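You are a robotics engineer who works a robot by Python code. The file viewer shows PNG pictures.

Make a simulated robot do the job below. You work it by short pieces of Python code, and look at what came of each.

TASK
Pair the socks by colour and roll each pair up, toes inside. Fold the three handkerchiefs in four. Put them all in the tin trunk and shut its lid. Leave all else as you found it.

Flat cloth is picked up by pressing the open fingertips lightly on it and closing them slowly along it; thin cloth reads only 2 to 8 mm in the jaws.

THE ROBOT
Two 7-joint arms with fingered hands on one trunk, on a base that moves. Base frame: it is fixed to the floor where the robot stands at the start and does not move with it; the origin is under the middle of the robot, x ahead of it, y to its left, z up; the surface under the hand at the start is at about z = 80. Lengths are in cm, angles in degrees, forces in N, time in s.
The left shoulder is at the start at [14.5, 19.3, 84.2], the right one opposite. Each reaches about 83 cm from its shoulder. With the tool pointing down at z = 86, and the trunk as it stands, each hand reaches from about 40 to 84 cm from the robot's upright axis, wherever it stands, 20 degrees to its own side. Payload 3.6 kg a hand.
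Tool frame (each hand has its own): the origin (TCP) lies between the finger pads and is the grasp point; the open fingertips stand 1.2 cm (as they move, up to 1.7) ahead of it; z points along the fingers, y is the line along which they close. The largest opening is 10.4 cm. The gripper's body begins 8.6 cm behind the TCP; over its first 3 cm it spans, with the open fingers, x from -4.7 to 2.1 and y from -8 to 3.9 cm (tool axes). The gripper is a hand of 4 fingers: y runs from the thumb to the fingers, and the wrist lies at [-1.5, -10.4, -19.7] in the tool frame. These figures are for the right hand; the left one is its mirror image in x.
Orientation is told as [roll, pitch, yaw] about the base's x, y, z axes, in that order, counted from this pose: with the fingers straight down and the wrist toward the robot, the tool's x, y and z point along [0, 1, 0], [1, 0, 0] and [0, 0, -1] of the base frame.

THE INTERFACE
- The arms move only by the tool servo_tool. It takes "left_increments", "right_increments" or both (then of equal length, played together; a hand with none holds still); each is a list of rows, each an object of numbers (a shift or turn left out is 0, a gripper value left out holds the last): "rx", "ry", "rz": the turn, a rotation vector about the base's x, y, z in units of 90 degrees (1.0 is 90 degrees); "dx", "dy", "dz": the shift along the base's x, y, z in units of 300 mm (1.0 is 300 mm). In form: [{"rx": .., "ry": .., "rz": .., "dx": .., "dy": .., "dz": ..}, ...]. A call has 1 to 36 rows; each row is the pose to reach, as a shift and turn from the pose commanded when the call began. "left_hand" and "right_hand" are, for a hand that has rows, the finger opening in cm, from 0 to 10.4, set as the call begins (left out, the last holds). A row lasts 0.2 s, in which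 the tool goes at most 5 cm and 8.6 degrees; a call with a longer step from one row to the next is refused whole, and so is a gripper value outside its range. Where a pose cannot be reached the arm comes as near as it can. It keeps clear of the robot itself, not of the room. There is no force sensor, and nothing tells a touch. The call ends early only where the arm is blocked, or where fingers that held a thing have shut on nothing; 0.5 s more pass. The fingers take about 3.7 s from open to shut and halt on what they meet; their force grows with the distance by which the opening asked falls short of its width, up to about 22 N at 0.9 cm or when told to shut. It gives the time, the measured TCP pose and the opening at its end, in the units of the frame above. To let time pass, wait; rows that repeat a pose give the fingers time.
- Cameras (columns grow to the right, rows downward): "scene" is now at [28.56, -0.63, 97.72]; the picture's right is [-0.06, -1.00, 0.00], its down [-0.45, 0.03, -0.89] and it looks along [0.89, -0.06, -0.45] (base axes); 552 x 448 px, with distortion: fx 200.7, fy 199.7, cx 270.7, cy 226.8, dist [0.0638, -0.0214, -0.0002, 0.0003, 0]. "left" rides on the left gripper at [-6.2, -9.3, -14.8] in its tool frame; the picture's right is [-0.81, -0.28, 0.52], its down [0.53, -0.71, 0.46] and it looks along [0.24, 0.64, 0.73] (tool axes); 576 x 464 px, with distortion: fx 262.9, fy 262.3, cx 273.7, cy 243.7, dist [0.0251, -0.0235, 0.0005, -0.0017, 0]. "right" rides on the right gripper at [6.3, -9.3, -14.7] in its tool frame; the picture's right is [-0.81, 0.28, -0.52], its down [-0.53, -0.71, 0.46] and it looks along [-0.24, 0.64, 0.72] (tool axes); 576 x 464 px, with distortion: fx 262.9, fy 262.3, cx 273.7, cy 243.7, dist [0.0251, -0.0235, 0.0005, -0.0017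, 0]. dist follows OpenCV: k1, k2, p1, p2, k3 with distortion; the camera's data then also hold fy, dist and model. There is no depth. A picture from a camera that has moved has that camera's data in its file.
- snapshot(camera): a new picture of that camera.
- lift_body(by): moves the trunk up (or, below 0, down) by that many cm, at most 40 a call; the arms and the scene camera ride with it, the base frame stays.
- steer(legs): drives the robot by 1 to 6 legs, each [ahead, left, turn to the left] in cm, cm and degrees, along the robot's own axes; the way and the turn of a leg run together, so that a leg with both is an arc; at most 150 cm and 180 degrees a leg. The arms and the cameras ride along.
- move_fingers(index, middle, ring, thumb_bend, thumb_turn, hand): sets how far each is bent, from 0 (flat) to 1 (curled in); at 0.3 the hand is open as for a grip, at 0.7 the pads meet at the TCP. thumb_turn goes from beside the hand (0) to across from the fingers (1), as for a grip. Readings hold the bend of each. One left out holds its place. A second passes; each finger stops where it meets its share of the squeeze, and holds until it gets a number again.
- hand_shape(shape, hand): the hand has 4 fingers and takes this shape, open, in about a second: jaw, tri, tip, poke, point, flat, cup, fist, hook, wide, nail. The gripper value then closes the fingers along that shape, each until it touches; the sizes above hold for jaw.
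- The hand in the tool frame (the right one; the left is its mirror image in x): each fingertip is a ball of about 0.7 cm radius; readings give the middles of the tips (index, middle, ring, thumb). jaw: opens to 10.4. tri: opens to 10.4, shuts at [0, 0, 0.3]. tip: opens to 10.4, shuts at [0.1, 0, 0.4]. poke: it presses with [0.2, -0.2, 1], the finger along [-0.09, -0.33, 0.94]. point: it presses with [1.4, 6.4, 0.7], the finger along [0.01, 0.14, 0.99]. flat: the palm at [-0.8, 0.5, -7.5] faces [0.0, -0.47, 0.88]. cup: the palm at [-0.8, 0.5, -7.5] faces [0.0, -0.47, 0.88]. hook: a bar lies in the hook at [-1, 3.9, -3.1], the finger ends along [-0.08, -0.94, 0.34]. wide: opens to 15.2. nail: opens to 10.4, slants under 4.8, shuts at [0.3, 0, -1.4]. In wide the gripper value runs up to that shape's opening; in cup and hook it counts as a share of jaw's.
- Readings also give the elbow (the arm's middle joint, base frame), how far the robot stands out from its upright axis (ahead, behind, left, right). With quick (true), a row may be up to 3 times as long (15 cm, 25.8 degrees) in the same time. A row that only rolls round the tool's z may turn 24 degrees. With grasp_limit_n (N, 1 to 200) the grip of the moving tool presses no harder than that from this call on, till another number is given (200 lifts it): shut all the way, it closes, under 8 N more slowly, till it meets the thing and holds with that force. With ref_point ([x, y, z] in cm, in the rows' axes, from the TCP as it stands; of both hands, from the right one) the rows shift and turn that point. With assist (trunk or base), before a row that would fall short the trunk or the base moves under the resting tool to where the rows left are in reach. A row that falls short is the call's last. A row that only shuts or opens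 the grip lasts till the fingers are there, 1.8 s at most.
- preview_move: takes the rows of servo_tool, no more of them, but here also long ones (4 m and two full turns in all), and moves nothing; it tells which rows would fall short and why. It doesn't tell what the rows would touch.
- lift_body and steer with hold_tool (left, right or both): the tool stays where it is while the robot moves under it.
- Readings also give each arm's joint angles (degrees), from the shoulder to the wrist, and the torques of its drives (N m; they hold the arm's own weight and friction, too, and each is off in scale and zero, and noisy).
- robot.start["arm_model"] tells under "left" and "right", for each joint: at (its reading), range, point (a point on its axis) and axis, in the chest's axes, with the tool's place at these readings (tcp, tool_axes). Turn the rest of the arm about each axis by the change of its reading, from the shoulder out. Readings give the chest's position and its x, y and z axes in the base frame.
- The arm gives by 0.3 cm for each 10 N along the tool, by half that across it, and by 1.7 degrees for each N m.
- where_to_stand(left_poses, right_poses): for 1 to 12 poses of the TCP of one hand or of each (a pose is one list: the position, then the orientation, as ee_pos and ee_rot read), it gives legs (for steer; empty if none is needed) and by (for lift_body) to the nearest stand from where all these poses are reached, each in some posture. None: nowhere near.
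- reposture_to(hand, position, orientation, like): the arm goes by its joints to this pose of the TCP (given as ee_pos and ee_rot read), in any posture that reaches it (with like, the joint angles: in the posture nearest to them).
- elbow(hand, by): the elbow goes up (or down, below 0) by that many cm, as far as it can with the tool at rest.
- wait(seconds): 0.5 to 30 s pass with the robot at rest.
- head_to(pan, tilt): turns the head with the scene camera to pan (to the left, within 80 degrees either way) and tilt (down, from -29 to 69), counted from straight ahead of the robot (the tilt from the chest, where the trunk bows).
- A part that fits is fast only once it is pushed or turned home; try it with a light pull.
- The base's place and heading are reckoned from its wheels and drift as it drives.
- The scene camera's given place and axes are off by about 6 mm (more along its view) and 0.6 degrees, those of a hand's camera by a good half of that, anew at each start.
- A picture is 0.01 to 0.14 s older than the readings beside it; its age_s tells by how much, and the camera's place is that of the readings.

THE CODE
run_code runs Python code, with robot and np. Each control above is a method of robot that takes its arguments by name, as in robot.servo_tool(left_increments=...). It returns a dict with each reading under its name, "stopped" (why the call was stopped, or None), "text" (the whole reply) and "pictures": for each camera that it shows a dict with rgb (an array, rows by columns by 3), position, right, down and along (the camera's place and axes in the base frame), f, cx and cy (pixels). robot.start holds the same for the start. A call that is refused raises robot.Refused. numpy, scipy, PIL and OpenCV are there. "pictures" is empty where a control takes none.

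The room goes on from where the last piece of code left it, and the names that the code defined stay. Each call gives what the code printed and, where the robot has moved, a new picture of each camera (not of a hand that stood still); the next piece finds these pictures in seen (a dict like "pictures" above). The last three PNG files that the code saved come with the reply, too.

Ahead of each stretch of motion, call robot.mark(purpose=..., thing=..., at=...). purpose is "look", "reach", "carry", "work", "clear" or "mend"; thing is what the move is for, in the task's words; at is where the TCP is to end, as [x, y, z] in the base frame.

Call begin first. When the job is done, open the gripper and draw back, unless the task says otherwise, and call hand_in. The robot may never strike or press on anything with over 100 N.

Request:
begin()

```text
The code runs in /workdir/runs/start0.
time_s: 0.0
left_ee_pos: [58.59, 11.82, 95.2]
left_ee_rot: [0.1, 0.1, -0.1]
left_width: 10.37
left_shape: jaw
left_bend: [0.3, 0.3, 0.3, 0.3, 0.97]
left_fingertips: [[-0.61, 5.8, 0.31], [1.14, 5.94, 0.44], [2.77, 6.01, 0.04], [0.02, -5.91, 0.22]]
left_joint angles: [161.3, 33.2, -65.0, 91.7, 80.4, -108.6, 54.8]
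left_joint torques: [10.67, -0.4, 5.36, -1.1, -0.7, 0.29, -0.06]
left_elbow: [38.9, 34.1, 97.1]
right_ee_pos: [48.17, -27.79, 93.87]
right_ee_rot: [0.0, 0.0, 0.1]
right_width: 10.37
right_shape: jaw
right_bend: [0.3, 0.3, 0.3, 0.3, 0.97]
right_fingertips: [[0.58, 5.78, 0.27], [-1.12, 5.86, 0.38], [-2.77, 5.92, 0.01], [0.06, -5.88, 0.19]]
right_joint angles: [51.5, 124.3, 32.7, 111.1, 116.1, -76.8, 36.6]
right_joint torques: [5.67, 7.66, 4.78, -4.22, -0.26, 0.55, 0.04]
right_elbow: [15.1, -44.11, 103.2]
trunk travel left (down, up): [-8.3, 45.3]
robot x, y, heading: [0.33, 0.0, -0.0]
stands out: [66.0, 30.0, 42.0, 52.0]
chest position: [13.14, -0.0, 85.62]
chest axes: [[0.6953, 0.0, -0.7188], [0.0, 1.0, 0.0], [0.7188, 0.0, 0.6953]]
head pan, tilt: [-3.7, 26.8]
at 0 s; pictures: scene, right, left
```

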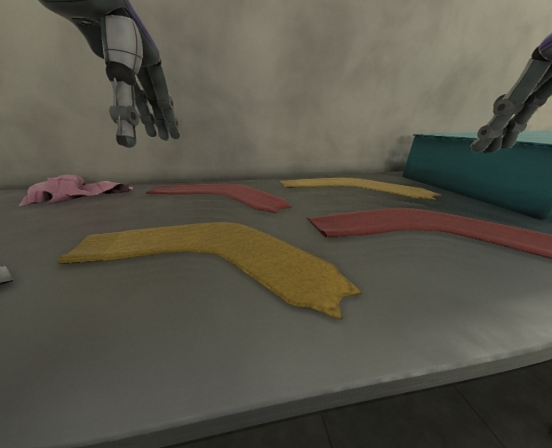

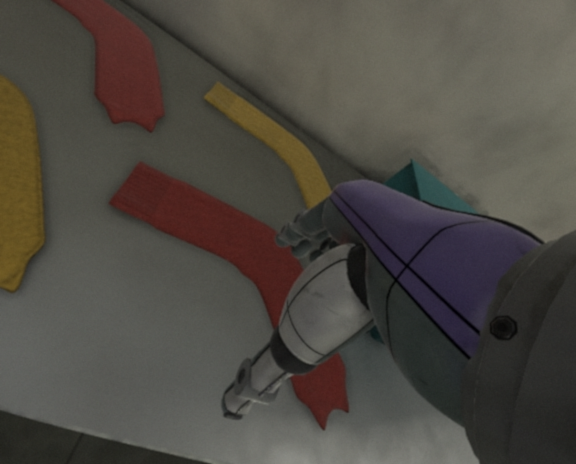

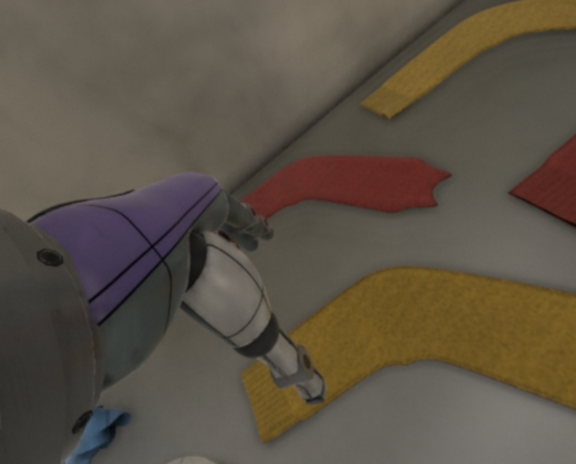

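```python
import numpy as np, cv2, time, json
from PIL import Image
print(robot.start.keys())
for k,v in robot.start['pictures'].items():
    print(k,{a:b for a,b in v.items() if a!='rgb'})
print(robot.start['arm_model'])
print(robot.start['text'])
def save(p,name,scale=2):
    im=Image.fromarray(p['rgb'] if isinstance(p,dict) else p)
    im=im.resize((int(im.width*scale),int(im.height*scale)),Image.LANCZOS)
    im.save(name)
P={}
P['s0']=robot.start['pictures']['scene'];P['l0']=robot.start['pictures']['left'];P['r0']=robot.start['pictures']['right']
robot.mark(purpose='look',thing='table',at=[58.6,11.8,95.2])
r=robot.head_to(pan=45,tilt=30)
P['s1']=r['pictures']['scene']
print(r['text'])
save(P['s1'],'s1.png')
r=robot.head_to(pan=-45,tilt=30)
P['s2']=r['pictures']['scene']
save(P['s2'],'s2.png')
```

```text
dict_keys(['stopped', 'text', 'time_s', 'left_ee_pos', 'left_ee_rot', 'left_width', 'left_shape', 'left_bend', 'left_fingertips', 'left_joint angles', 'left_joint torques', 'left_elbow', 'right_ee_pos', 'right_ee_rot', 'right_width', 'right_shape', 'right_bend', 'right_fingertips', 'right_joint angles', 'right_joint torques', 'right_elbow', 'trunk travel left (down, up)', 'robot x, y, heading', 'stands out', 'chest position', 'chest axes', 'head pan, tilt', 'pictures', 'arm_model'])
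scene {'position': array([28.56, -0.63, 97.72]), 'right': array([-0.0648, -0.9979,  0.    ]), 'down': array([-0.4492,  0.0292, -0.8929]), 'along': array([ 0.8911, -0.0579, -0.4502]), 'f': 200.7, 'cx': 270.7, 'cy': 226.8, 'fy': 199.7, 'dist': array([ 0.0638, -0.0214, -0.0002,  0.0003,  0.    ]), 'model': 'radial', 'age_s': 0.042}
right {'position': array([ 38.74, -21.53, 108.6 ]), 'right': array([ 0.277 , -0.8094,  0.5178]), 'down': array([-0.7115, -0.5349, -0.4556]), 'along': array([ 0.6457, -0.2422, -0.7241]), 'f': 262.9, 'cx': 273.7, 'cy': 243.7, 'fy': 262.3, 'dist': array([ 0.0251, -0.0235,  0.0005, -0.0017,  0.    ]), 'model': 'radial', 'age_s': 0.037}
left {'position': array([ 49.28,   5.59, 110.01]), 'right': array([-0.2764, -0.8099, -0.5173]), 'down': array([-0.7134,  0.5336, -0.4542]), 'along': array([ 0.6439,  0.2436, -0.7253]), 'f': 262.9, 'cx': 273.7, 'cy': 243.7, 'fy': 262.3, 'dist': array([ 0.0251, -0.0235,  0.0005, -0.0017,  0.    ]), 'model': 'radial', 'age_s': 0.036}
{'left': {'at': [161.26, 33.15, -65.02, 91.75, 80.38, -108.63, 54.78], 'range': [[-66.0, 170.0], [-23.0, 147.0], [-147.0, 147.0], [2.0, 144.0], [-164.0, 164.0], [-115.0, 115.0], [-172.0, 172.0]], 'point': [[2.0, 12.46, 0.0], [2.0, 19.26, 0.0], [4.52, 24.38, 7.42], [9.69, 34.11, 26.5], [8.16, 28.49, 34.22], [3.29, 13.31, 45.59], [8.75, 13.31, 44.9]], 'axis': [[0.0, -1.0, 0.0], [-0.947, 0.0, 0.3213], [-0.269, -0.5468, -0.7928], [0.9326, -0.3536, -0.0726], [0.2487, 0.7753, -0.5806], [-0.1021, -0.5751, -0.8117], [-0.9922, -0.0001, 0.1249]], 'slides': [False, False, False, False, False, False, False], 'tcp': [24.72, 11.82, 39.33], 'tool_axes': [[0.0001, 1.0, 0.0019], [0.6968, -0.0014, 0.7172], [0.7172, 0.0013, -0.6968]]}, 'right': {'at': [51.5, 124.33, 32.69, 111.1, 116.14, -76.81, 36.57], 'range':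 [[-66.0, 170.0], [-23.0, 147.0], [-147.0, 147.0], [2.0, 144.0], [-164.0, 164.0], [-115.0, 115.0], [-172.0, 172.0]], 'point': [[2.0, -12.46, 0.0], [2.0, -19.26, 0.0], [-2.13, -26.99, 3.29], [-11.26, -44.14, 13.68], [-9.31, -40.71, 22.51], [-3.0, -29.32, 37.14], [2.45, -29.31, 36.46]], 'axis': [[0.0, -1.0, 0.0], [-0.6225, 0.0, -0.7826], [-0.4413, -0.8258, 0.351], [-0.8801, 0.4746, 0.01], [0.322, 0.5815, 0.7471], [0.0747, -0.8023, 0.5922], [0.9924, 0.0014, -0.1233]], 'slides': [False, False, False, False, False, False, False], 'tcp': [18.43, -27.79, 30.92], 'tool_axes': [[-0.0015, 1.0, -0.0011], [0.6957, 0.0019, 0.7183], [0.7183, 0.0003, -0.6957]]}}
time_s: 0.0
left_ee_pos: [58.59, 11.82, 95.2]
left_ee_rot: [0.1, 0.1, -0.1]
left_width: 10.37
left_shape: jaw
left_bend: [0.3, 0.3, 0.3, 0.3, 0.97]
left_fingertips: [[-0.61, 5.8, 0.31], [1.14, 5.94, 0.44], [2.77, 6.01, 0.04], [0.02, -5.91, 0.22]]
left_joint angles: [161.3, 33.2, -65.0, 91.7, 80.4, -108.6, 54.8]
left_joint torques: [10.67, -0.4, 5.36, -1.1, -0.7, 0.29, -0.06]
left_elbow: [38.9, 34.1, 97.1]
right_ee_pos: [48.17, -27.79, 93.87]
right_ee_rot: [0.0, 0.0, 0.1]
right_width: 10.37
right_shape: jaw
right_bend: [0.3, 0.3, 0.3, 0.3, 0.97]
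right_fingertips: [[0.58, 5.78, 0.27], [-1.12, 5.86, 0.38], [-2.77, 5.92, 0.01], [0.06, -5.88, 0.19]]
right_joint angles: [51.5, 124.3, 32.7, 111.1, 116.1, -76.8, 36.6]
right_joint torques: [5.67, 7.66, 4.78, -4.22, -0.26, 0.55, 0.04]
right_elbow: [15.1, -44.11, 103.2]
trunk travel left (down, up): [-8.3, 45.3]
robot x, y, heading: [0.33, 0.0, -0.0]
stands out: [66.0, 30.0, 42.0, 52.0]
chest position: [13.14, -0.0, 85.62]
chest axes: [[0.6953, 0.0, -0.7188], [0.0, 1.0, 0.0], [0.7188, 0.0, 0.6953]]
head pan, tilt: [-3.7, 26.8]
Traceback (most recent call last):
  File "code1", line 17, in <module>
    P['s1']=r['pictures']['scene']
            ~~~~~~~~~~~~~^^^^^^^^^
KeyError: 'scene'
at 2 s; pictures: scene
```

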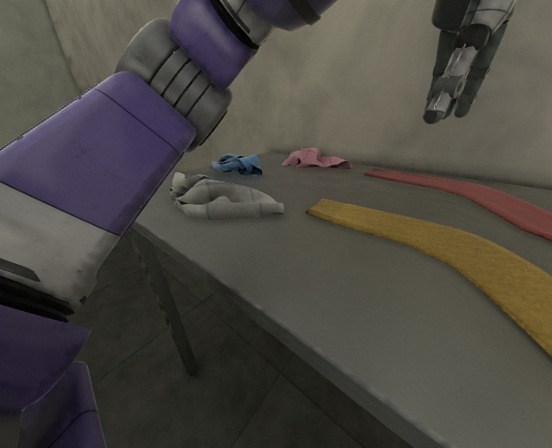

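```python
print(r.keys(), r['text'])
def snap(c):
    r=robot.snapshot(camera=c)
    return r['pictures'][c]
P['s1']=snap('scene')
save(P['s1'],'s1.png')
r=robot.head_to(pan=-45,tilt=30)
P['s2']=snap('scene')
save(P['s2'],'s2.png')
save(P['s0'],'s0.png')
```

```text
dict_keys(['stopped', 'text', 'time_s', 'left_ee_pos', 'left_ee_rot', 'left_width', 'left_shape', 'left_bend', 'left_fingertips', 'left_joint angles', 'left_joint torques', 'left_elbow', 'right_ee_pos', 'right_ee_rot', 'right_width', 'right_shape', 'right_bend', 'right_fingertips', 'right_joint angles', 'right_joint torques', 'right_elbow', 'trunk travel left (down, up)', 'robot x, y, heading', 'stands out', 'chest position', 'chest axes', 'head pan, tilt', 'pictures']) time_s: 1.6
left_ee_pos: [58.59, 11.82, 95.2]
left_ee_rot: [0.1, 0.1, -0.1]
left_width: 10.37
left_shape: jaw
left_bend: [0.3, 0.3, 0.3, 0.3, 0.97]
left_fingertips: [[-0.61, 5.8, 0.31], [1.14, 5.94, 0.44], [2.77, 6.01, 0.04], [0.02, -5.91, 0.22]]
left_joint angles: [161.3, 33.1, -65.0, 91.7, 80.4, -108.6, 54.8]
left_joint torques: [10.83, -0.8, 5.46, -1.34, -0.65, 0.3, -0.01]
left_elbow: [38.9, 34.1, 97.1]
right_ee_pos: [48.17, -27.79, 93.87]
right_ee_rot: [0.0, 0.0, 0.1]
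right_width: 10.37
right_shape: jaw
right_bend: [0.3, 0.3, 0.3, 0.3, 0.97]
right_fingertips: [[0.58, 5.78, 0.27], [-1.12, 5.86, 0.38], [-2.77, 5.92, 0.01], [0.06, -5.88, 0.19]]
right_joint angles: [51.5, 124.3, 32.7, 111.1, 116.1, -76.8, 36.6]
right_joint torques: [5.61, 7.64, 4.58, -4.28, -0.28, 0.56, 0.02]
right_elbow: [15.1, -44.11, 103.2]
trunk travel left (down, up): [-8.3, 45.3]
robot x, y, heading: [0.33, 0.0, -0.0]
stands out: [66.0, 30.0, 42.0, 52.0]
chest position: [13.14, -0.0, 85.62]
chest axes: [[0.6953, 0.0, -0.7188], [0.0, 1.0, 0.0], [0.7188, 0.0, 0.6953]]
head pan, tilt: [45.0, 30.0]
at 4 s; pictures: scene, s1.png, s2.png, s0.png
```

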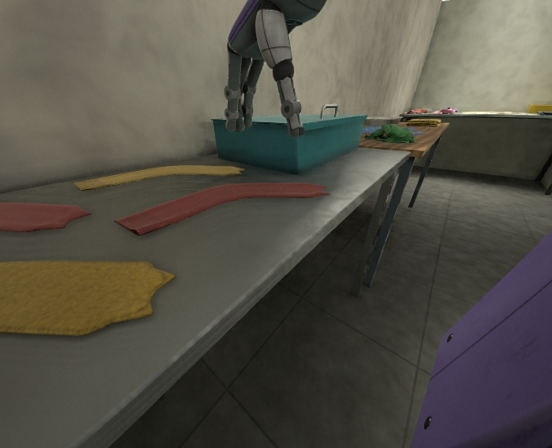

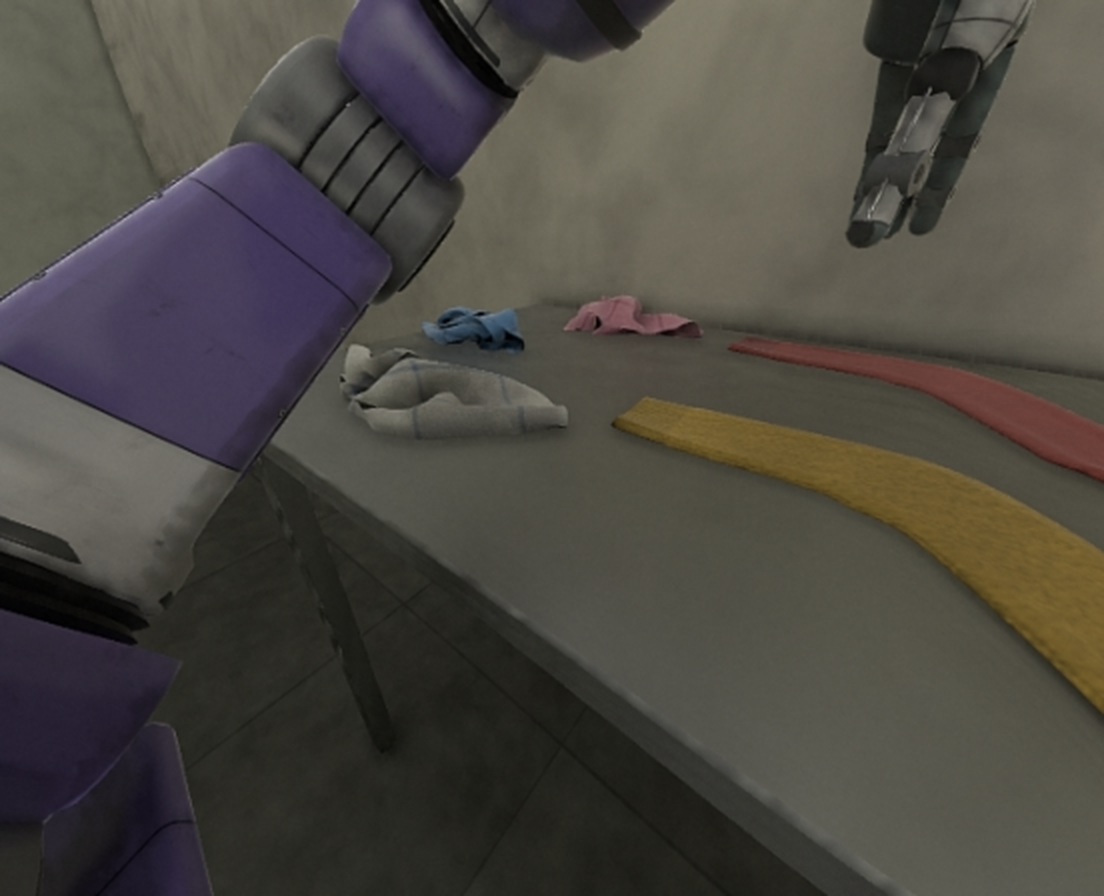

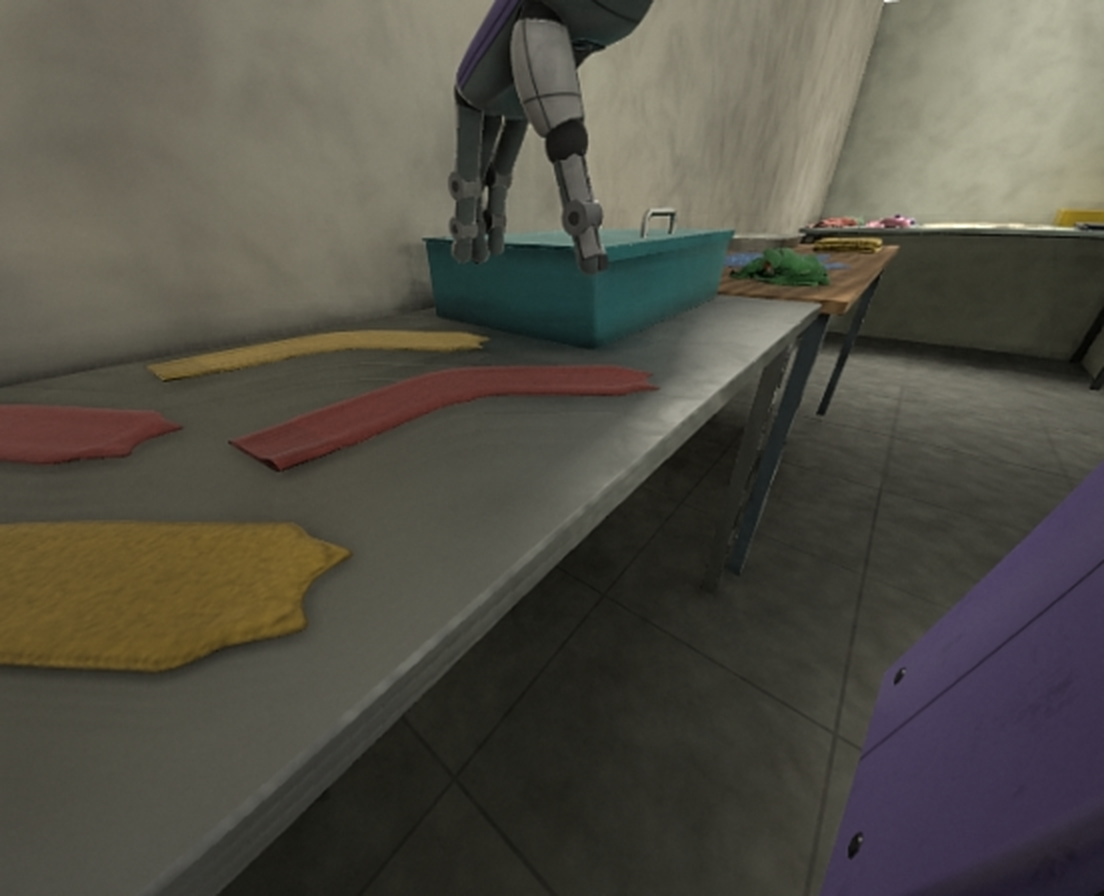

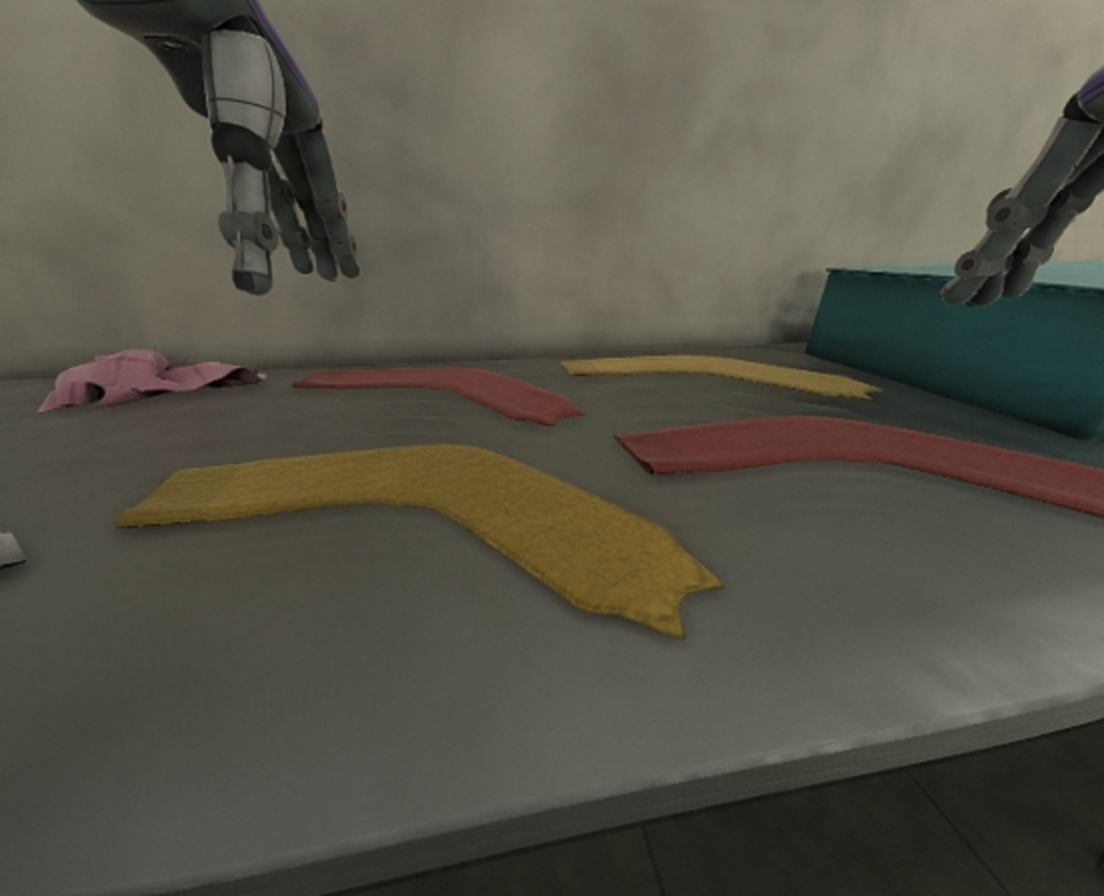

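```python
from scipy.spatial.transform import Rotation as Rot
def Kof(p): return np.array([[p['f'],0,p['cx']],[0,p.get('fy',p['f']),p['cy']],[0,0,1.]])
def proj(p,X):
    X=np.atleast_2d(np.array(X,float))-p['position']
    x=X@p['right'];y=X@p['down'];z=X@p['along']
    zz=np.where(z>1e-3,z,1e-3)
    a=x/zz;b=y/zz
    k1,k2,p1,p2,k3=p['dist']
    r2=a*a+b*b
    bad=(z<=1e-3)|(r2>3.4)
    r2c=np.minimum(r2,3.4)
    d=1+k1*r2c+k2*r2c**2+k3*r2c**3
    u=p['f']*(a*d+2*p1*a*b+p2*(r2+2*a*a))+p['cx']
    v=p['fy']*(b*d+p1*(r2+2*b*b)+2*p2*a*b)+p['cy']
    u[bad]=-1e4;v[bad]=-1e4
    return np.stack([u,v],1)
def ray(p,uv):
    uv=np.array(uv,float).reshape(-1,1,2)
    n=cv2.undistortPointsIter(uv,Kof(p),np.array(p['dist'],float),None,None,(cv2.TERM_CRITERIA_COUNT|cv2.TERM_CRITERIA_EPS,50,1e-9)).reshape(-1,2)
    d=n[:,:1]*p['right']+n[:,1:]*p['down']+p['along']
    return d/np.linalg.norm(d,axis=1,keepdims=True)
def onz(p,uv,z=80.):
    d=ray(p,uv);t=(z-p['position'][2])/d[:,2]
    return p['position']+d*t[:,None]
def tri(obs):
    A=np.zeros((3,3));b=np.zeros(3)
    for p,uv in obs:
        d=ray(p,uv)[0];M=np.eye(3)-np.outer(d,d);A+=M;b+=M@p['position']
    X=np.linalg.solve(A,b)
    err=[float(np.linalg.norm(np.cross(X-p['position'],ray(p,uv)[0]))) for p,uv in obs]
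    return X,np.round(err,2)
def ortho(p,xr,yr,z=80.,s=10,grid=5,gain=1.3):
    xs=xr[1]-np.arange(int((xr[1]-xr[0])*s))/s
    ys=yr[1]-np.arange(int((yr[1]-yr[0])*s))/s
    X,Y=np.meshgrid(xs,ys,indexing='ij')
    uv=proj(p,np.stack([X.ravel(),Y.ravel(),np.full(X.size,z)],1)).astype(np.float32)
    im=cv2.remap(p['rgb'],uv[:,0].reshape(X.shape),uv[:,1].reshape(X.shape),cv2.INTER_CUBIC)
    im=np.clip(im.astype(float)*gain,0,255).astype(np.uint8)
    if grid:
        ov=im.copy()
        for x in range(int(np.ceil(xr[0]/grid))*grid,int(xr[1])+1,grid):
            v=int(round((xr[1]-x)*s));cv2.line(ov,(0,v),(im.shape[1],v),(255,255,255),1)
        for y in range(int(np.ceil(yr[0]/grid))*grid,int(yr[1])+1,grid):
            u=int(round((yr[1]-y)*s));cv2.line(ov,(u,0),(u,im.shape[0]),(255,255,255),1)
        im=cv2.addWeighted(ov,.22,im,.78,0)
        for x in range(int(np.ceil(xr[0]/grid))*grid,int(xr[1])+1,grid):
            v=int(round((xr[1]-x)*s));cv2.putText(im,str(x),(2,v-2),cv2.FONT_HERSHEY_SIMPLEX,.42,(255,255,0),1,cv2.LINE_AA)
        for y in range(int(np.ceil(yr[0]/grid))*grid,int(yr[1])+1,grid):
            u=int(round((yr[1]-y)*s));cv2.putText(im,str(y),(u+2,12),cv2.FONT_HERSHEY_SIMPLEX,.42,(0,255,255),1,cv2.LINE_AA)
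    return im
# table height by triangulation
print(tri([(P['s0'],(341.5,318.5)),(P['s2'],(152,313))]))
print(tri([(P['s0'],(307.5,218)),(P['r0'],(141,163)),]))
print(tri([(P['s0'],(307.5,218)),(P['l0'],(510,192)),]))
print(tri([(P['r0'],(109,203)),(P['s0'],(326,236))]))
print(tri([(P['r0'],(141,163)),(P['l0'],(510,192)),]))
print(tri([(P['s0'],(291,207)),(P['l0'],(452,175)),(P['r0'],(152,132))]))
print(tri([(P['s0'],(59,262)),(P['l0'],(263,442))]))
print(tri([(P['s0'],(284,187)),(P['l0'],(388,118)),(P['r0'],(205,98))]))
Image.fromarray(ortho(P['s0'],(25,100),(-60,60),s=9)).save('a.png')
Image.fromarray(ortho(P['r0'],(25,100),(-60,60),s=9)).save('b.png')
Image.fromarray(ortho(P['l0'],(25,100),(-60,60),s=9)).save('c.png')
```

```text
(array([40.60731554, -7.68903101, 82.30656307]), array([0.01, 0.01]))
(array([ 62.78764507, -10.38619704,  81.44905206]), array([0.74, 0.74]))
(array([63.02030449, -9.71549063, 81.87681705]), array([0.2, 0.2]))
(array([ 55.4021035 , -11.55872836,  81.69969884]), array([0.64, 0.64]))
(array([ 63.72219366, -10.43287013,  79.84234265]), array([0.24, 0.24]))
(array([68.791971  , -8.04104945, 81.22042482]), array([0.85, 0.27, 0.85]))
(array([52.31629845, 24.53683716, 81.46677575]), array([0.49, 0.49]))
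(array([83.30287797, -8.67780221, 81.45920231]), array([1.19, 0.23, 1.08]))
at 4 s; pictures: a.png, b.png, c.png
```

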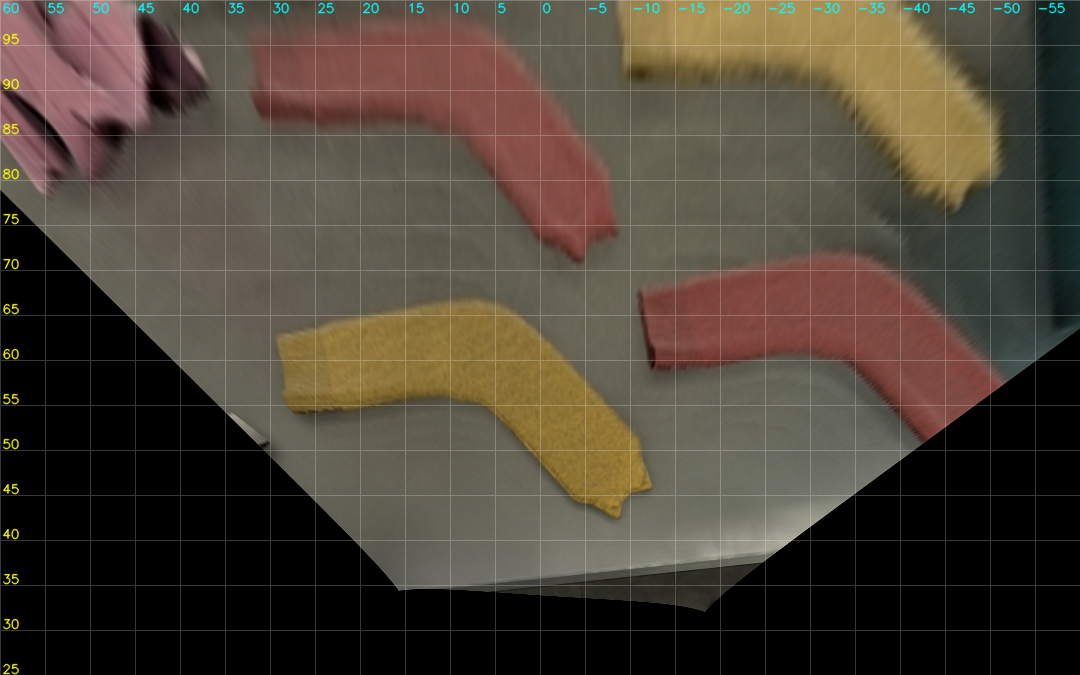

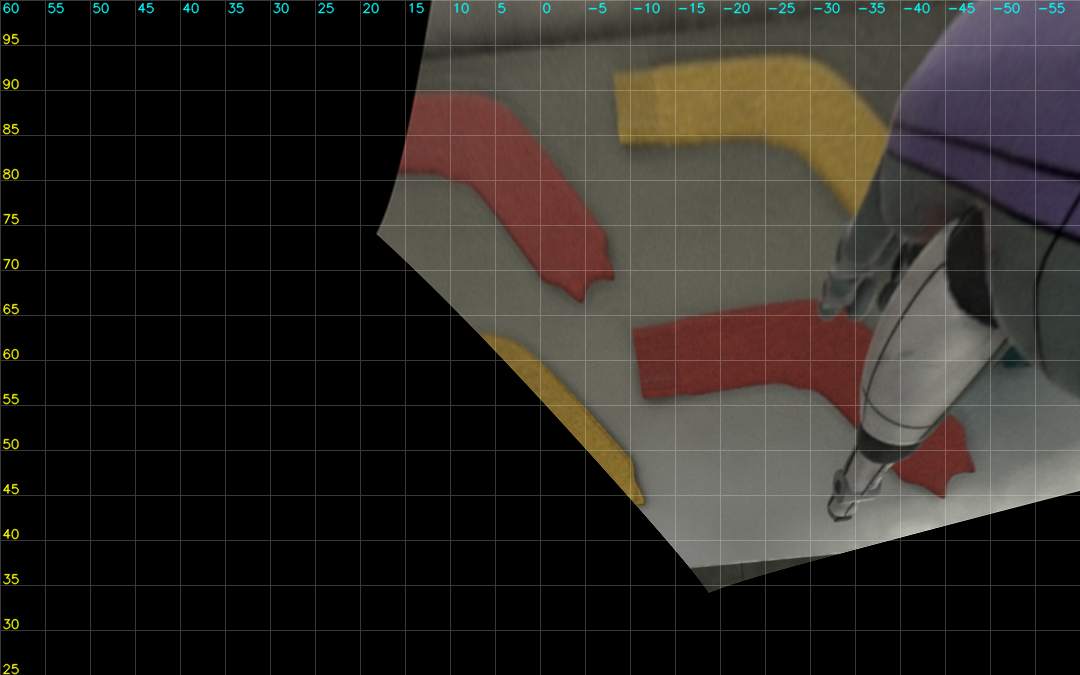

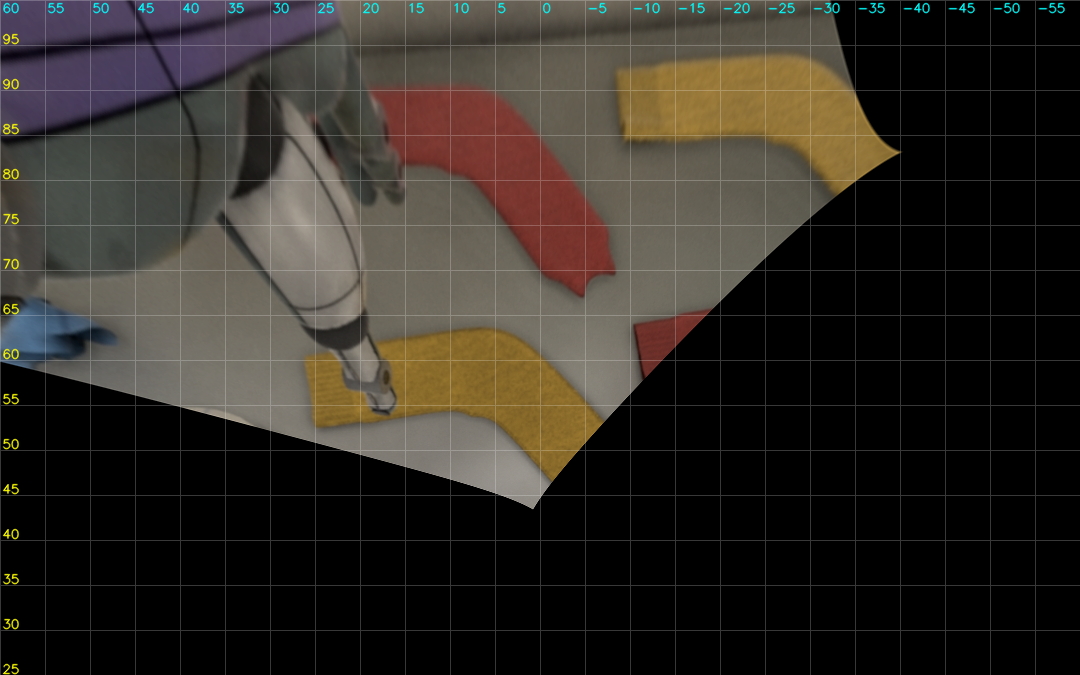

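```python
for L,R_ in [([[86,27,81,0,0,0]],[[70,-4,81,0,0,0]]),([[88,-11,81,0,0,0],[56,23,81,0,0,0]],[[74,-43,81,0,0,0],[43,-7,81,0,0,0]])]:
    try:
        r=robot.where_to_stand(left_poses=L,right_poses=R_)
        print(r['text'])
    except Exception as e: print(e)
r=robot.preview_move(left_increments=[dict(dx=27/30,dy=15/30,dz=-14/30)])
print(r['text'])
```

```text
legs: [[22.5, 0.0, 0.0]]
by: 10.0
legs: [[15.0, -22.5, 0.0], [0.0, 0.0, -15.0]]
by: 30.0
left hand would fall short: row 1 (row 1: the arm is stretched; short by 4.7 cm and 0.0 degrees; no clear posture reaches the last pose from here; it does with the base 10.0 cm ahead and 0.0 to the left; it does with the tool turned by [21.0, -21.0, 0.0] degrees about the base axes; with assist the robot looks for a place from which the rows are in reach)
left fingertips at the last pose, as now bent (base frame): [[91.4, 26.2, 80.9], [91.5, 27.9, 80.8], [91.6, 29.6, 81.2], [79.7, 26.8, 81.0]]
at 4 s; pictures: scene
```

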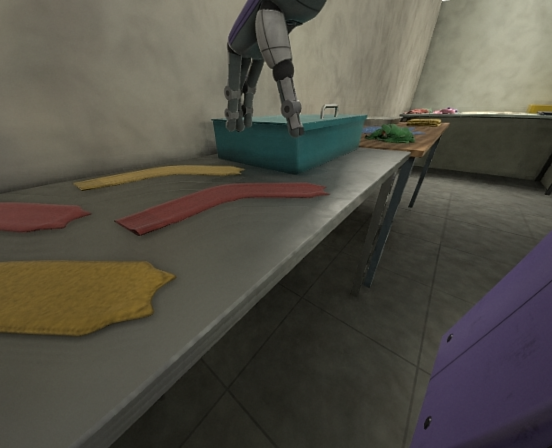

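```python
robot.mark(purpose='look',thing='socks, handkerchiefs and tin trunk',at=[58.6,11.8,127])
r=robot.lift_body(by=32)
print(r['text'])
P['s3']=snap('scene')
print({a:b for a,b in P['s3'].items() if a!='rgb'})
P['l3']=snap('left');P['r3']=snap('right')
save(P['s3'],'a.png')
```

```text
time_s: 8.1
left_ee_pos: [58.59, 11.83, 127.12]
left_ee_rot: [-0.1, 0.2, -0.1]
left_width: 10.37
left_shape: jaw
left_bend: [0.3, 0.3, 0.3, 0.3, 0.97]
left_fingertips: [[-0.61, 5.8, 0.31], [1.14, 5.94, 0.44], [2.77, 6.01, 0.04], [0.02, -5.91, 0.22]]
left_joint angles: [129.4, 19.5, -44.5, 74.6, 54.1, -114.5, 37.1]
left_joint torques: [13.66, -0.3, 4.2, 0.99, -0.45, 0.28, 0.05]
left_elbow: [36.1, 27.7, 124.9]
right_ee_pos: [48.18, -27.82, 125.77]
right_ee_rot: [-0.1, 0.3, 0.2]
right_width: 10.37
right_shape: jaw
right_bend: [0.3, 0.3, 0.3, 0.3, 0.97]
right_fingertips: [[0.58, 5.78, 0.27], [-1.12, 5.86, 0.38], [-2.77, 5.92, 0.01], [0.06, -5.88, 0.19]]
right_joint angles: [19.5, 131.5, 34.4, 99.4, 116.3, -68.9, 31.7]
right_joint torques: [9.15, 7.64, 5.39, -4.81, -0.19, 0.5, -0.02]
right_elbow: [12.7, -41.5, 138.2]
trunk travel left (down, up): [-40.3, 13.3]
robot x, y, heading: [0.33, 0.0, -0.0]
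stands out: [66.0, 26.0, 36.0, 49.0]
chest position: [5.25, -0.0, 117.85]
chest axes: [[0.8824, 0.0, -0.4704], [0.0, 1.0, 0.0], [0.4704, 0.0, 0.8824]]
head pan, tilt: [-45.0, 30.0]
{'position': array([ 16.21,  -6.74, 130.96]), 'right': array([-0.7065, -0.7077,  0.    ]), 'down': array([-0.3543,  0.3537, -0.8657]), 'along': array([ 0.6126, -0.6116, -0.5006]), 'f': 200.7, 'cx': 270.7, 'cy': 226.8, 'fy': 199.7, 'dist': array([ 0.0638, -0.0214, -0.0002,  0.0003,  0.    ]), 'model': 'radial', 'age_s': 0.039}
at 8 s; pictures: scene, right, left, a.png
```

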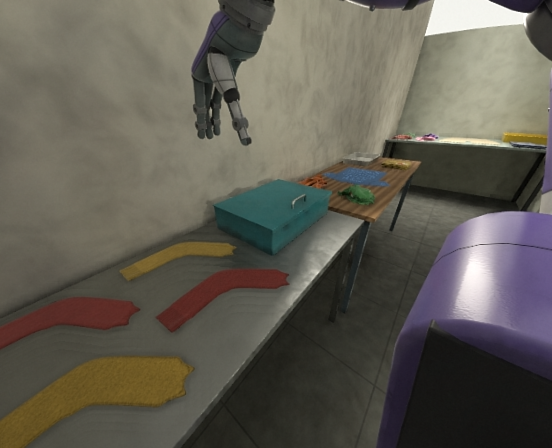

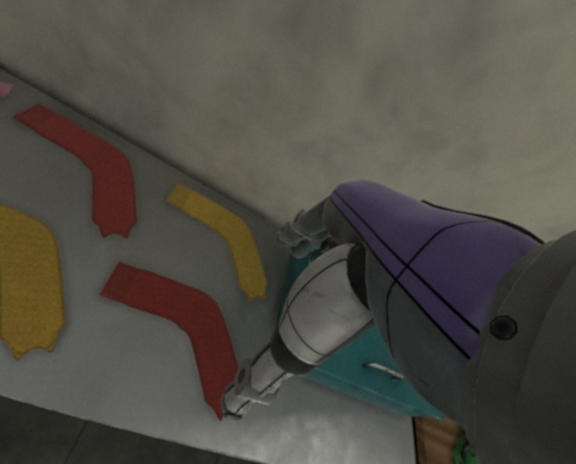

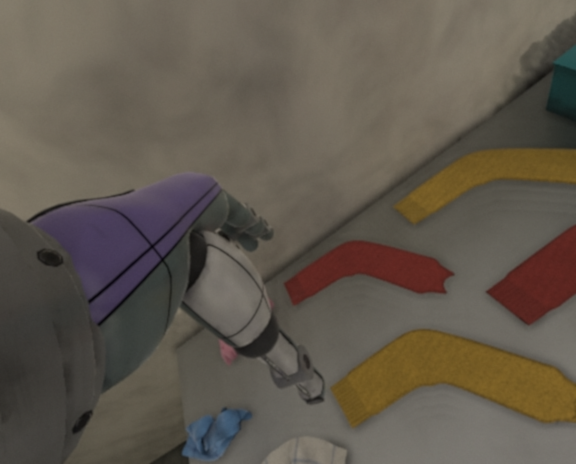

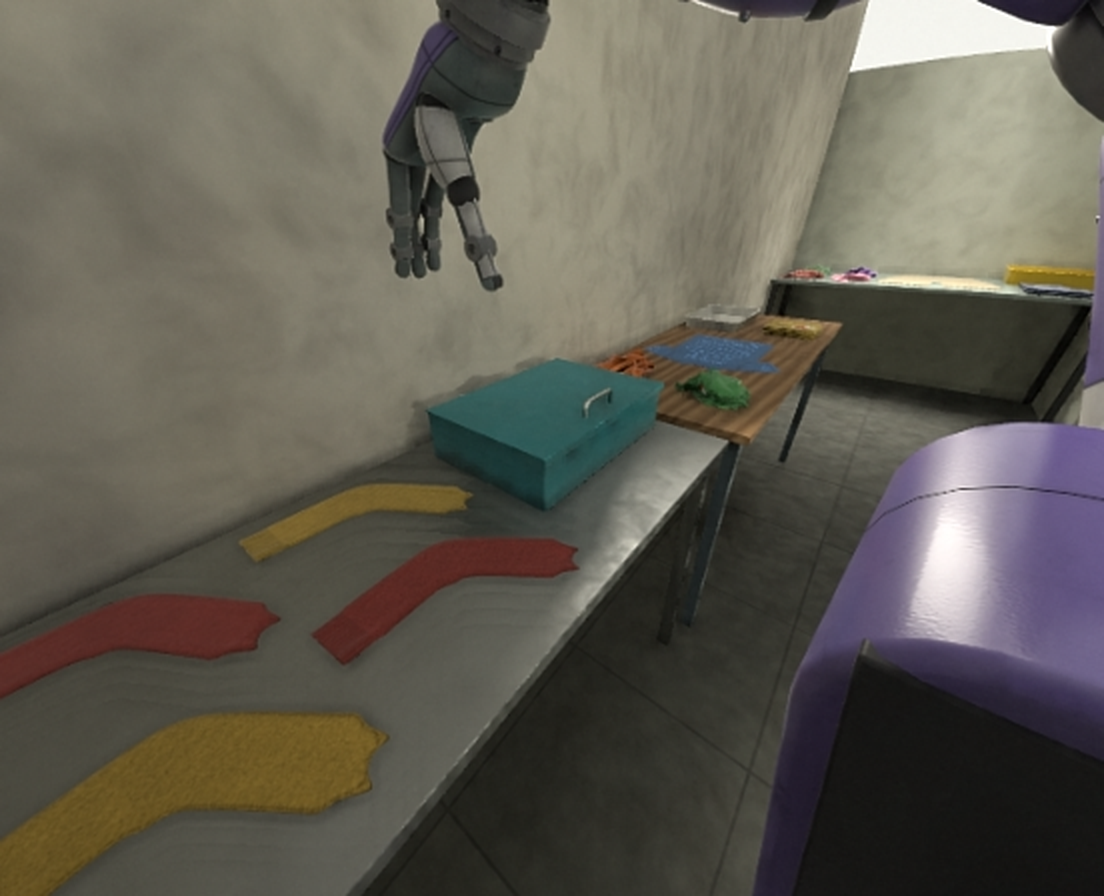

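```python
r=robot.head_to(pan=12,tilt=45)
P['s4']=snap('scene')
print({a:b for a,b in P['s4'].items() if a!='rgb'})
save(P['s4'],'a.png')
Image.fromarray(ortho(P['s4'],(20,105),(-60,80),s=9)).save('b.png')
Image.fromarray(ortho(P['s3'],(20,115),(-115,25),s=9)).save('c.png')
```

```text
{'position': array([ 17.8 ,   1.78, 128.59]), 'right': array([ 0.2091, -0.9779,  0.    ]), 'down': array([-0.6914, -0.1478, -0.7072]), 'along': array([ 0.6915,  0.1479, -0.707 ]), 'f': 200.7, 'cx': 270.7, 'cy': 226.8, 'fy': 199.7, 'dist': array([ 0.0638, -0.0214, -0.0002,  0.0003,  0.    ]), 'model': 'radial', 'age_s': 0.034}
at 10 s; pictures: scene, a.png, b.png, c.png
```

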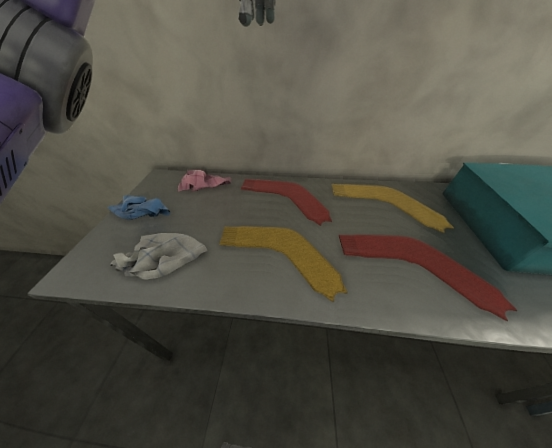

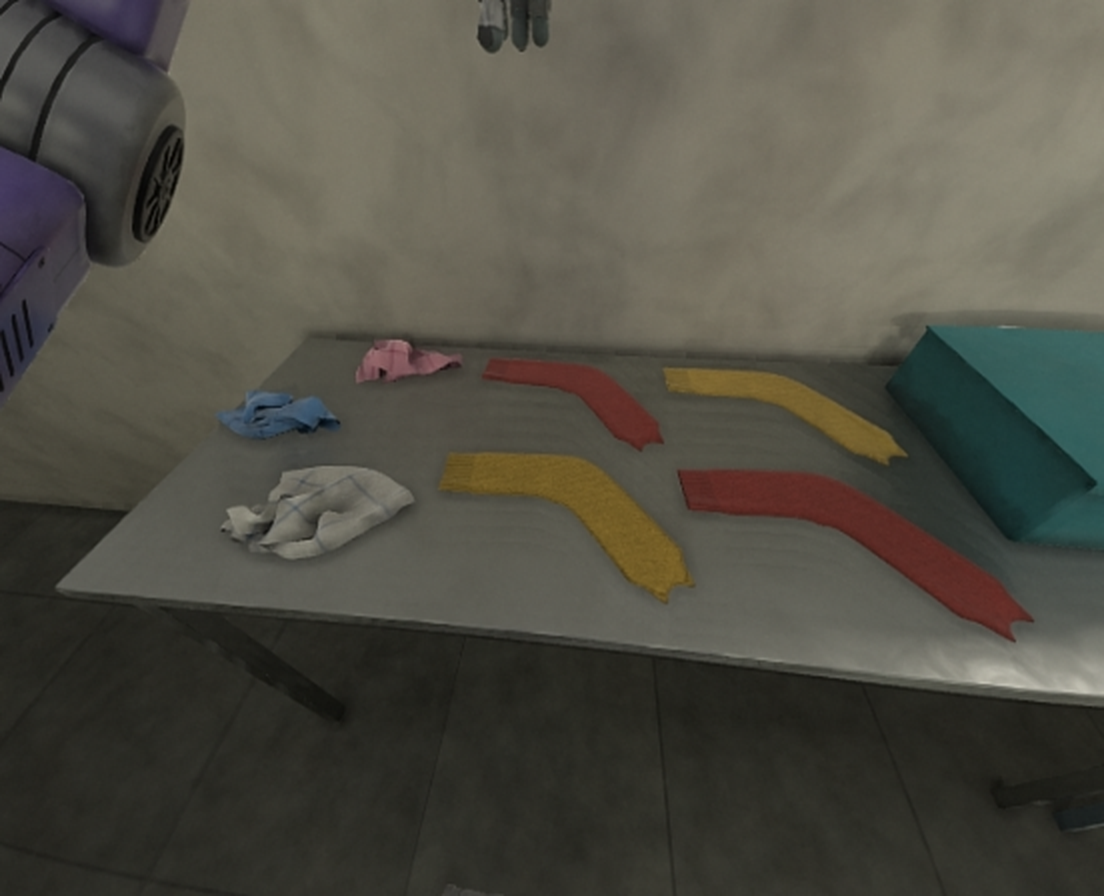

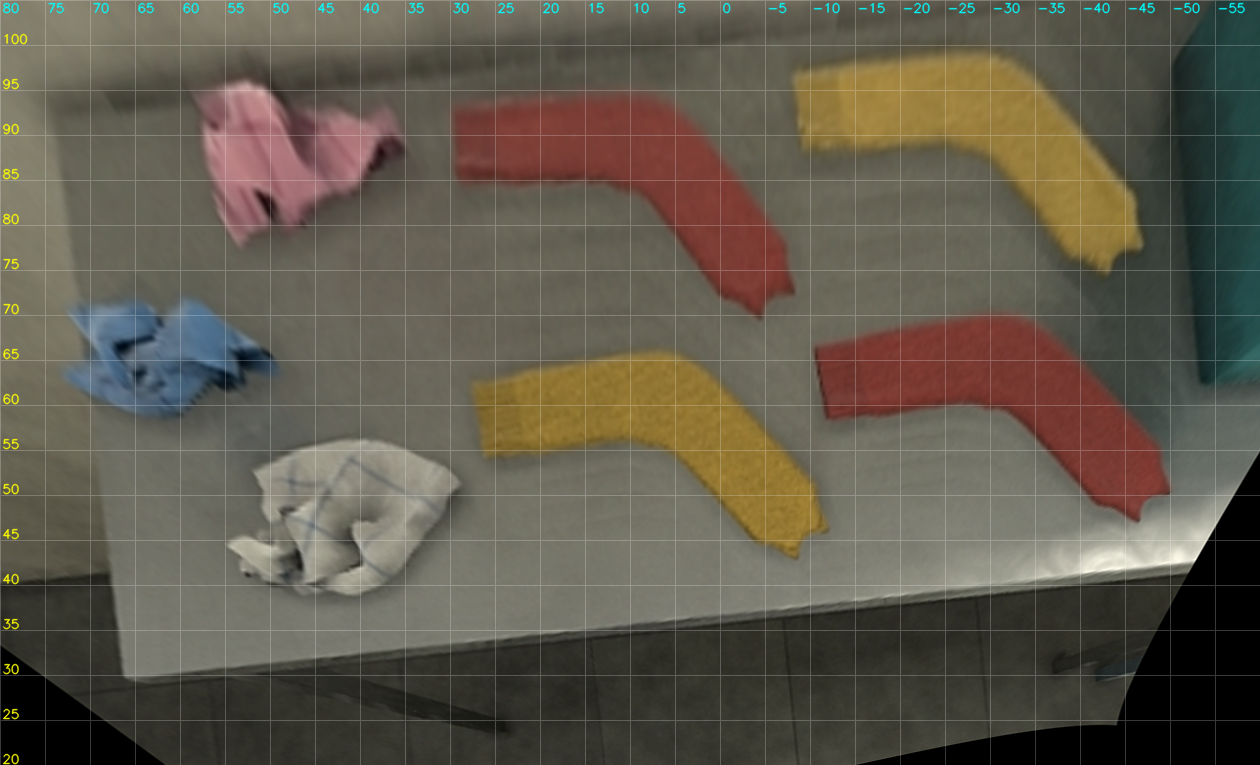

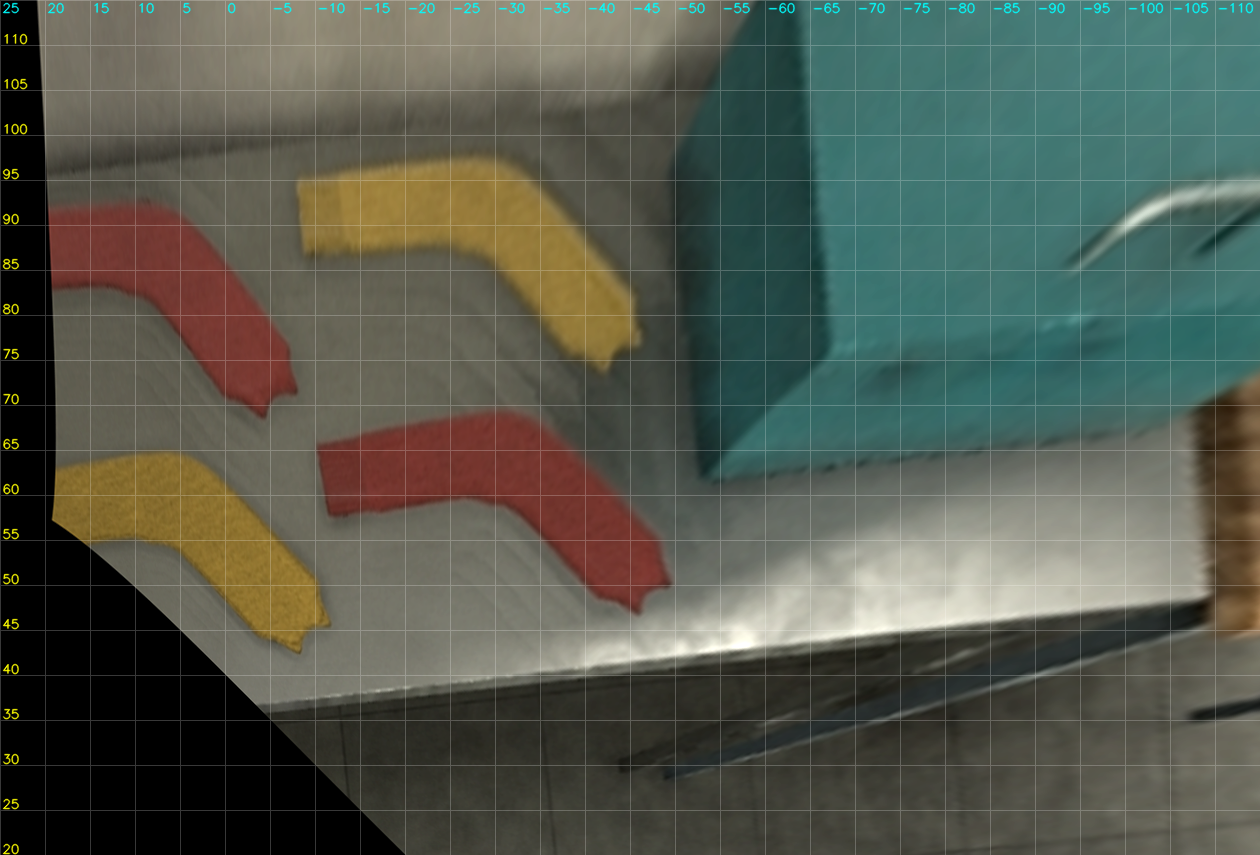

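```python
from scipy.optimize import least_squares
from scipy.spatial import cKDTree
def chroma(rgb):
    f=rgb.astype(np.float32)+2
    return f
def sockcont(p,up=4):
    im=cv2.resize(p['rgb'],None,fx=up,fy=up,interpolation=cv2.INTER_CUBIC).astype(np.float32)
    R_,G,B=im[...,0],im[...,1],im[...,2]
    hsv=cv2.cvtColor(im.clip(0,255).astype(np.uint8),cv2.COLOR_RGB2HSV)
    out=[]
    red=(R_-G)/(R_+G+B+10)>0.11
    yel=((R_+G)/2-B)/(R_+G+B+10)>0.125
    yel&=~red|((G-B)/(R_+G+B+10)>0.08)
    red&=(G-B)/(R_+G+B+10)<0.06
    for m in (red,yel):
        m=cv2.morphologyEx(m.astype(np.uint8),cv2.MORPH_OPEN,np.ones((3,3),np.uint8))
        cs,_=cv2.findContours(m,cv2.RETR_EXTERNAL,cv2.CHAIN_APPROX_NONE)
        pts=[c[:,0,:] for c in cs if cv2.contourArea(c)>300*up*up]
        if pts:
            q=(np.concatenate(pts)+.5)/up-.5
            H,W=p['rgb'].shape[:2]
            q=q[(q[:,0]>3)&(q[:,1]>3)&(q[:,0]<W-4)&(q[:,1]<H-4)]
            X=onz(p,q,80.5)
            q=q[(X[:,1]<34)&(X[:,1]>-56)&(X[:,0]>38)&(X[:,0]<108)]
            out.append(q[::3])
        else: out.append(np.zeros((0,2)))
    return out
def corr(p,c):
    M=np.stack([p['right'],p['down'],p['along']],1)
    q=dict(p)
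    q['position']=p['position']+M@c[:3]
    M2=M@Rot.from_rotvec(np.radians(c[3:6])).as_matrix()
    q['right'],q['down'],q['along']=M2[:,0],M2[:,1],M2[:,2]
    return q
names=['s0','s1','s2','s3','s4','l0','r0','l3','r3']
C={n:sockcont(P[n]) for n in names}
def planepts(x):
    cc={'s':x[0:6],'l':x[6:12],'r':x[12:18]}
    return {n:[onz(corr(P[n],cc[n[0]]),q,x[18])[:,:2] if len(q) else np.zeros((0,2)) for q in C[n]] for n in names}
x=np.zeros(19);x[18]=80.6;x[4]=0;x[3]=0
sig=np.array([.4,.4,.7,.45,.45,.45]+[.25,.25,.4,.27,.27,.27]*2)
for it,thr in enumerate([5,4,3,2,1.5,1.2,1,1,.8,.8]):
    Q=planepts(x);M_=[]
    for a in names:
        for b in names:
            if a>=b: continue
            for k in range(2):
                if len(Q[a][k])<10 or len(Q[b][k])<10: continue
                d,j=cKDTree(Q[b][k]).query(Q[a][k][::3]);i=np.arange(len(Q[a][k]))[::3]
                n=len(Q[b][k]);t=Q[b][k][np.minimum(j+3,n-1)]-Q[b][k][np.maximum(j-3,0)]
                L=np.linalg.norm(t,axis=1);ok=(d<thr)&(L<4)&(L>1e-3)
                nn=np.stack([-t[:,1],t[:,0]],1)/np.maximum(L,1e-6)[:,None]
                w=1.0*(0.4 if a in('s0','s1','s2') else 1)*(0.4 if b in('s0','s1','s2') else 1)
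                M_.append((a,b,k,i[ok],j[ok],nn[ok],w))
    def res(x):
        Q=planepts(x)
        return np.concatenate([w*((Q[a][k][i]-Q[b][k][j])*nn).sum(1)/0.6 for a,b,k,i,j,nn,w in M_]+[x[:18]/sig])
    s=least_squares(res,x,loss='soft_l1');x=s.x
print(np.round(x,2),s.cost,len(s.fun),np.std(s.fun))
CAL={'s':x[0:6].copy(),'l':x[6:12].copy(),'r':x[12:18].copy()}
Q=planepts(x)
im=ortho(corr(P['s4'],CAL['s']),(30,105),(-60,40),z=x[18],s=12)
cols=[(255,0,0),(255,128,0),(255,255,0),(0,255,0),(0,255,255),(0,0,255),(255,0,255),(255,255,255),(0,0,0)]
for n,c in zip(names,cols):
    for k in range(2):
        for q in Q[n][k]:
            cv2.circle(im,(int((40-q[1])*12),int((105-q[0])*12)),0,c,-1)
Image.fromarray(im).save('a.png')
```

```text
[ 3.800e-01  4.900e-01  1.190e+00 -8.100e-01  3.000e-02  5.200e-01
 -2.900e-01 -1.200e-01 -9.000e-02  1.000e-02  1.300e-01 -2.200e-01
  6.000e-01 -3.600e-01  4.400e-01  1.800e-01 -3.000e-01  1.600e-01
  8.021e+01] 225.87310220095628 17912 0.16278576430486866
at 10 s; pictures: a.png
```

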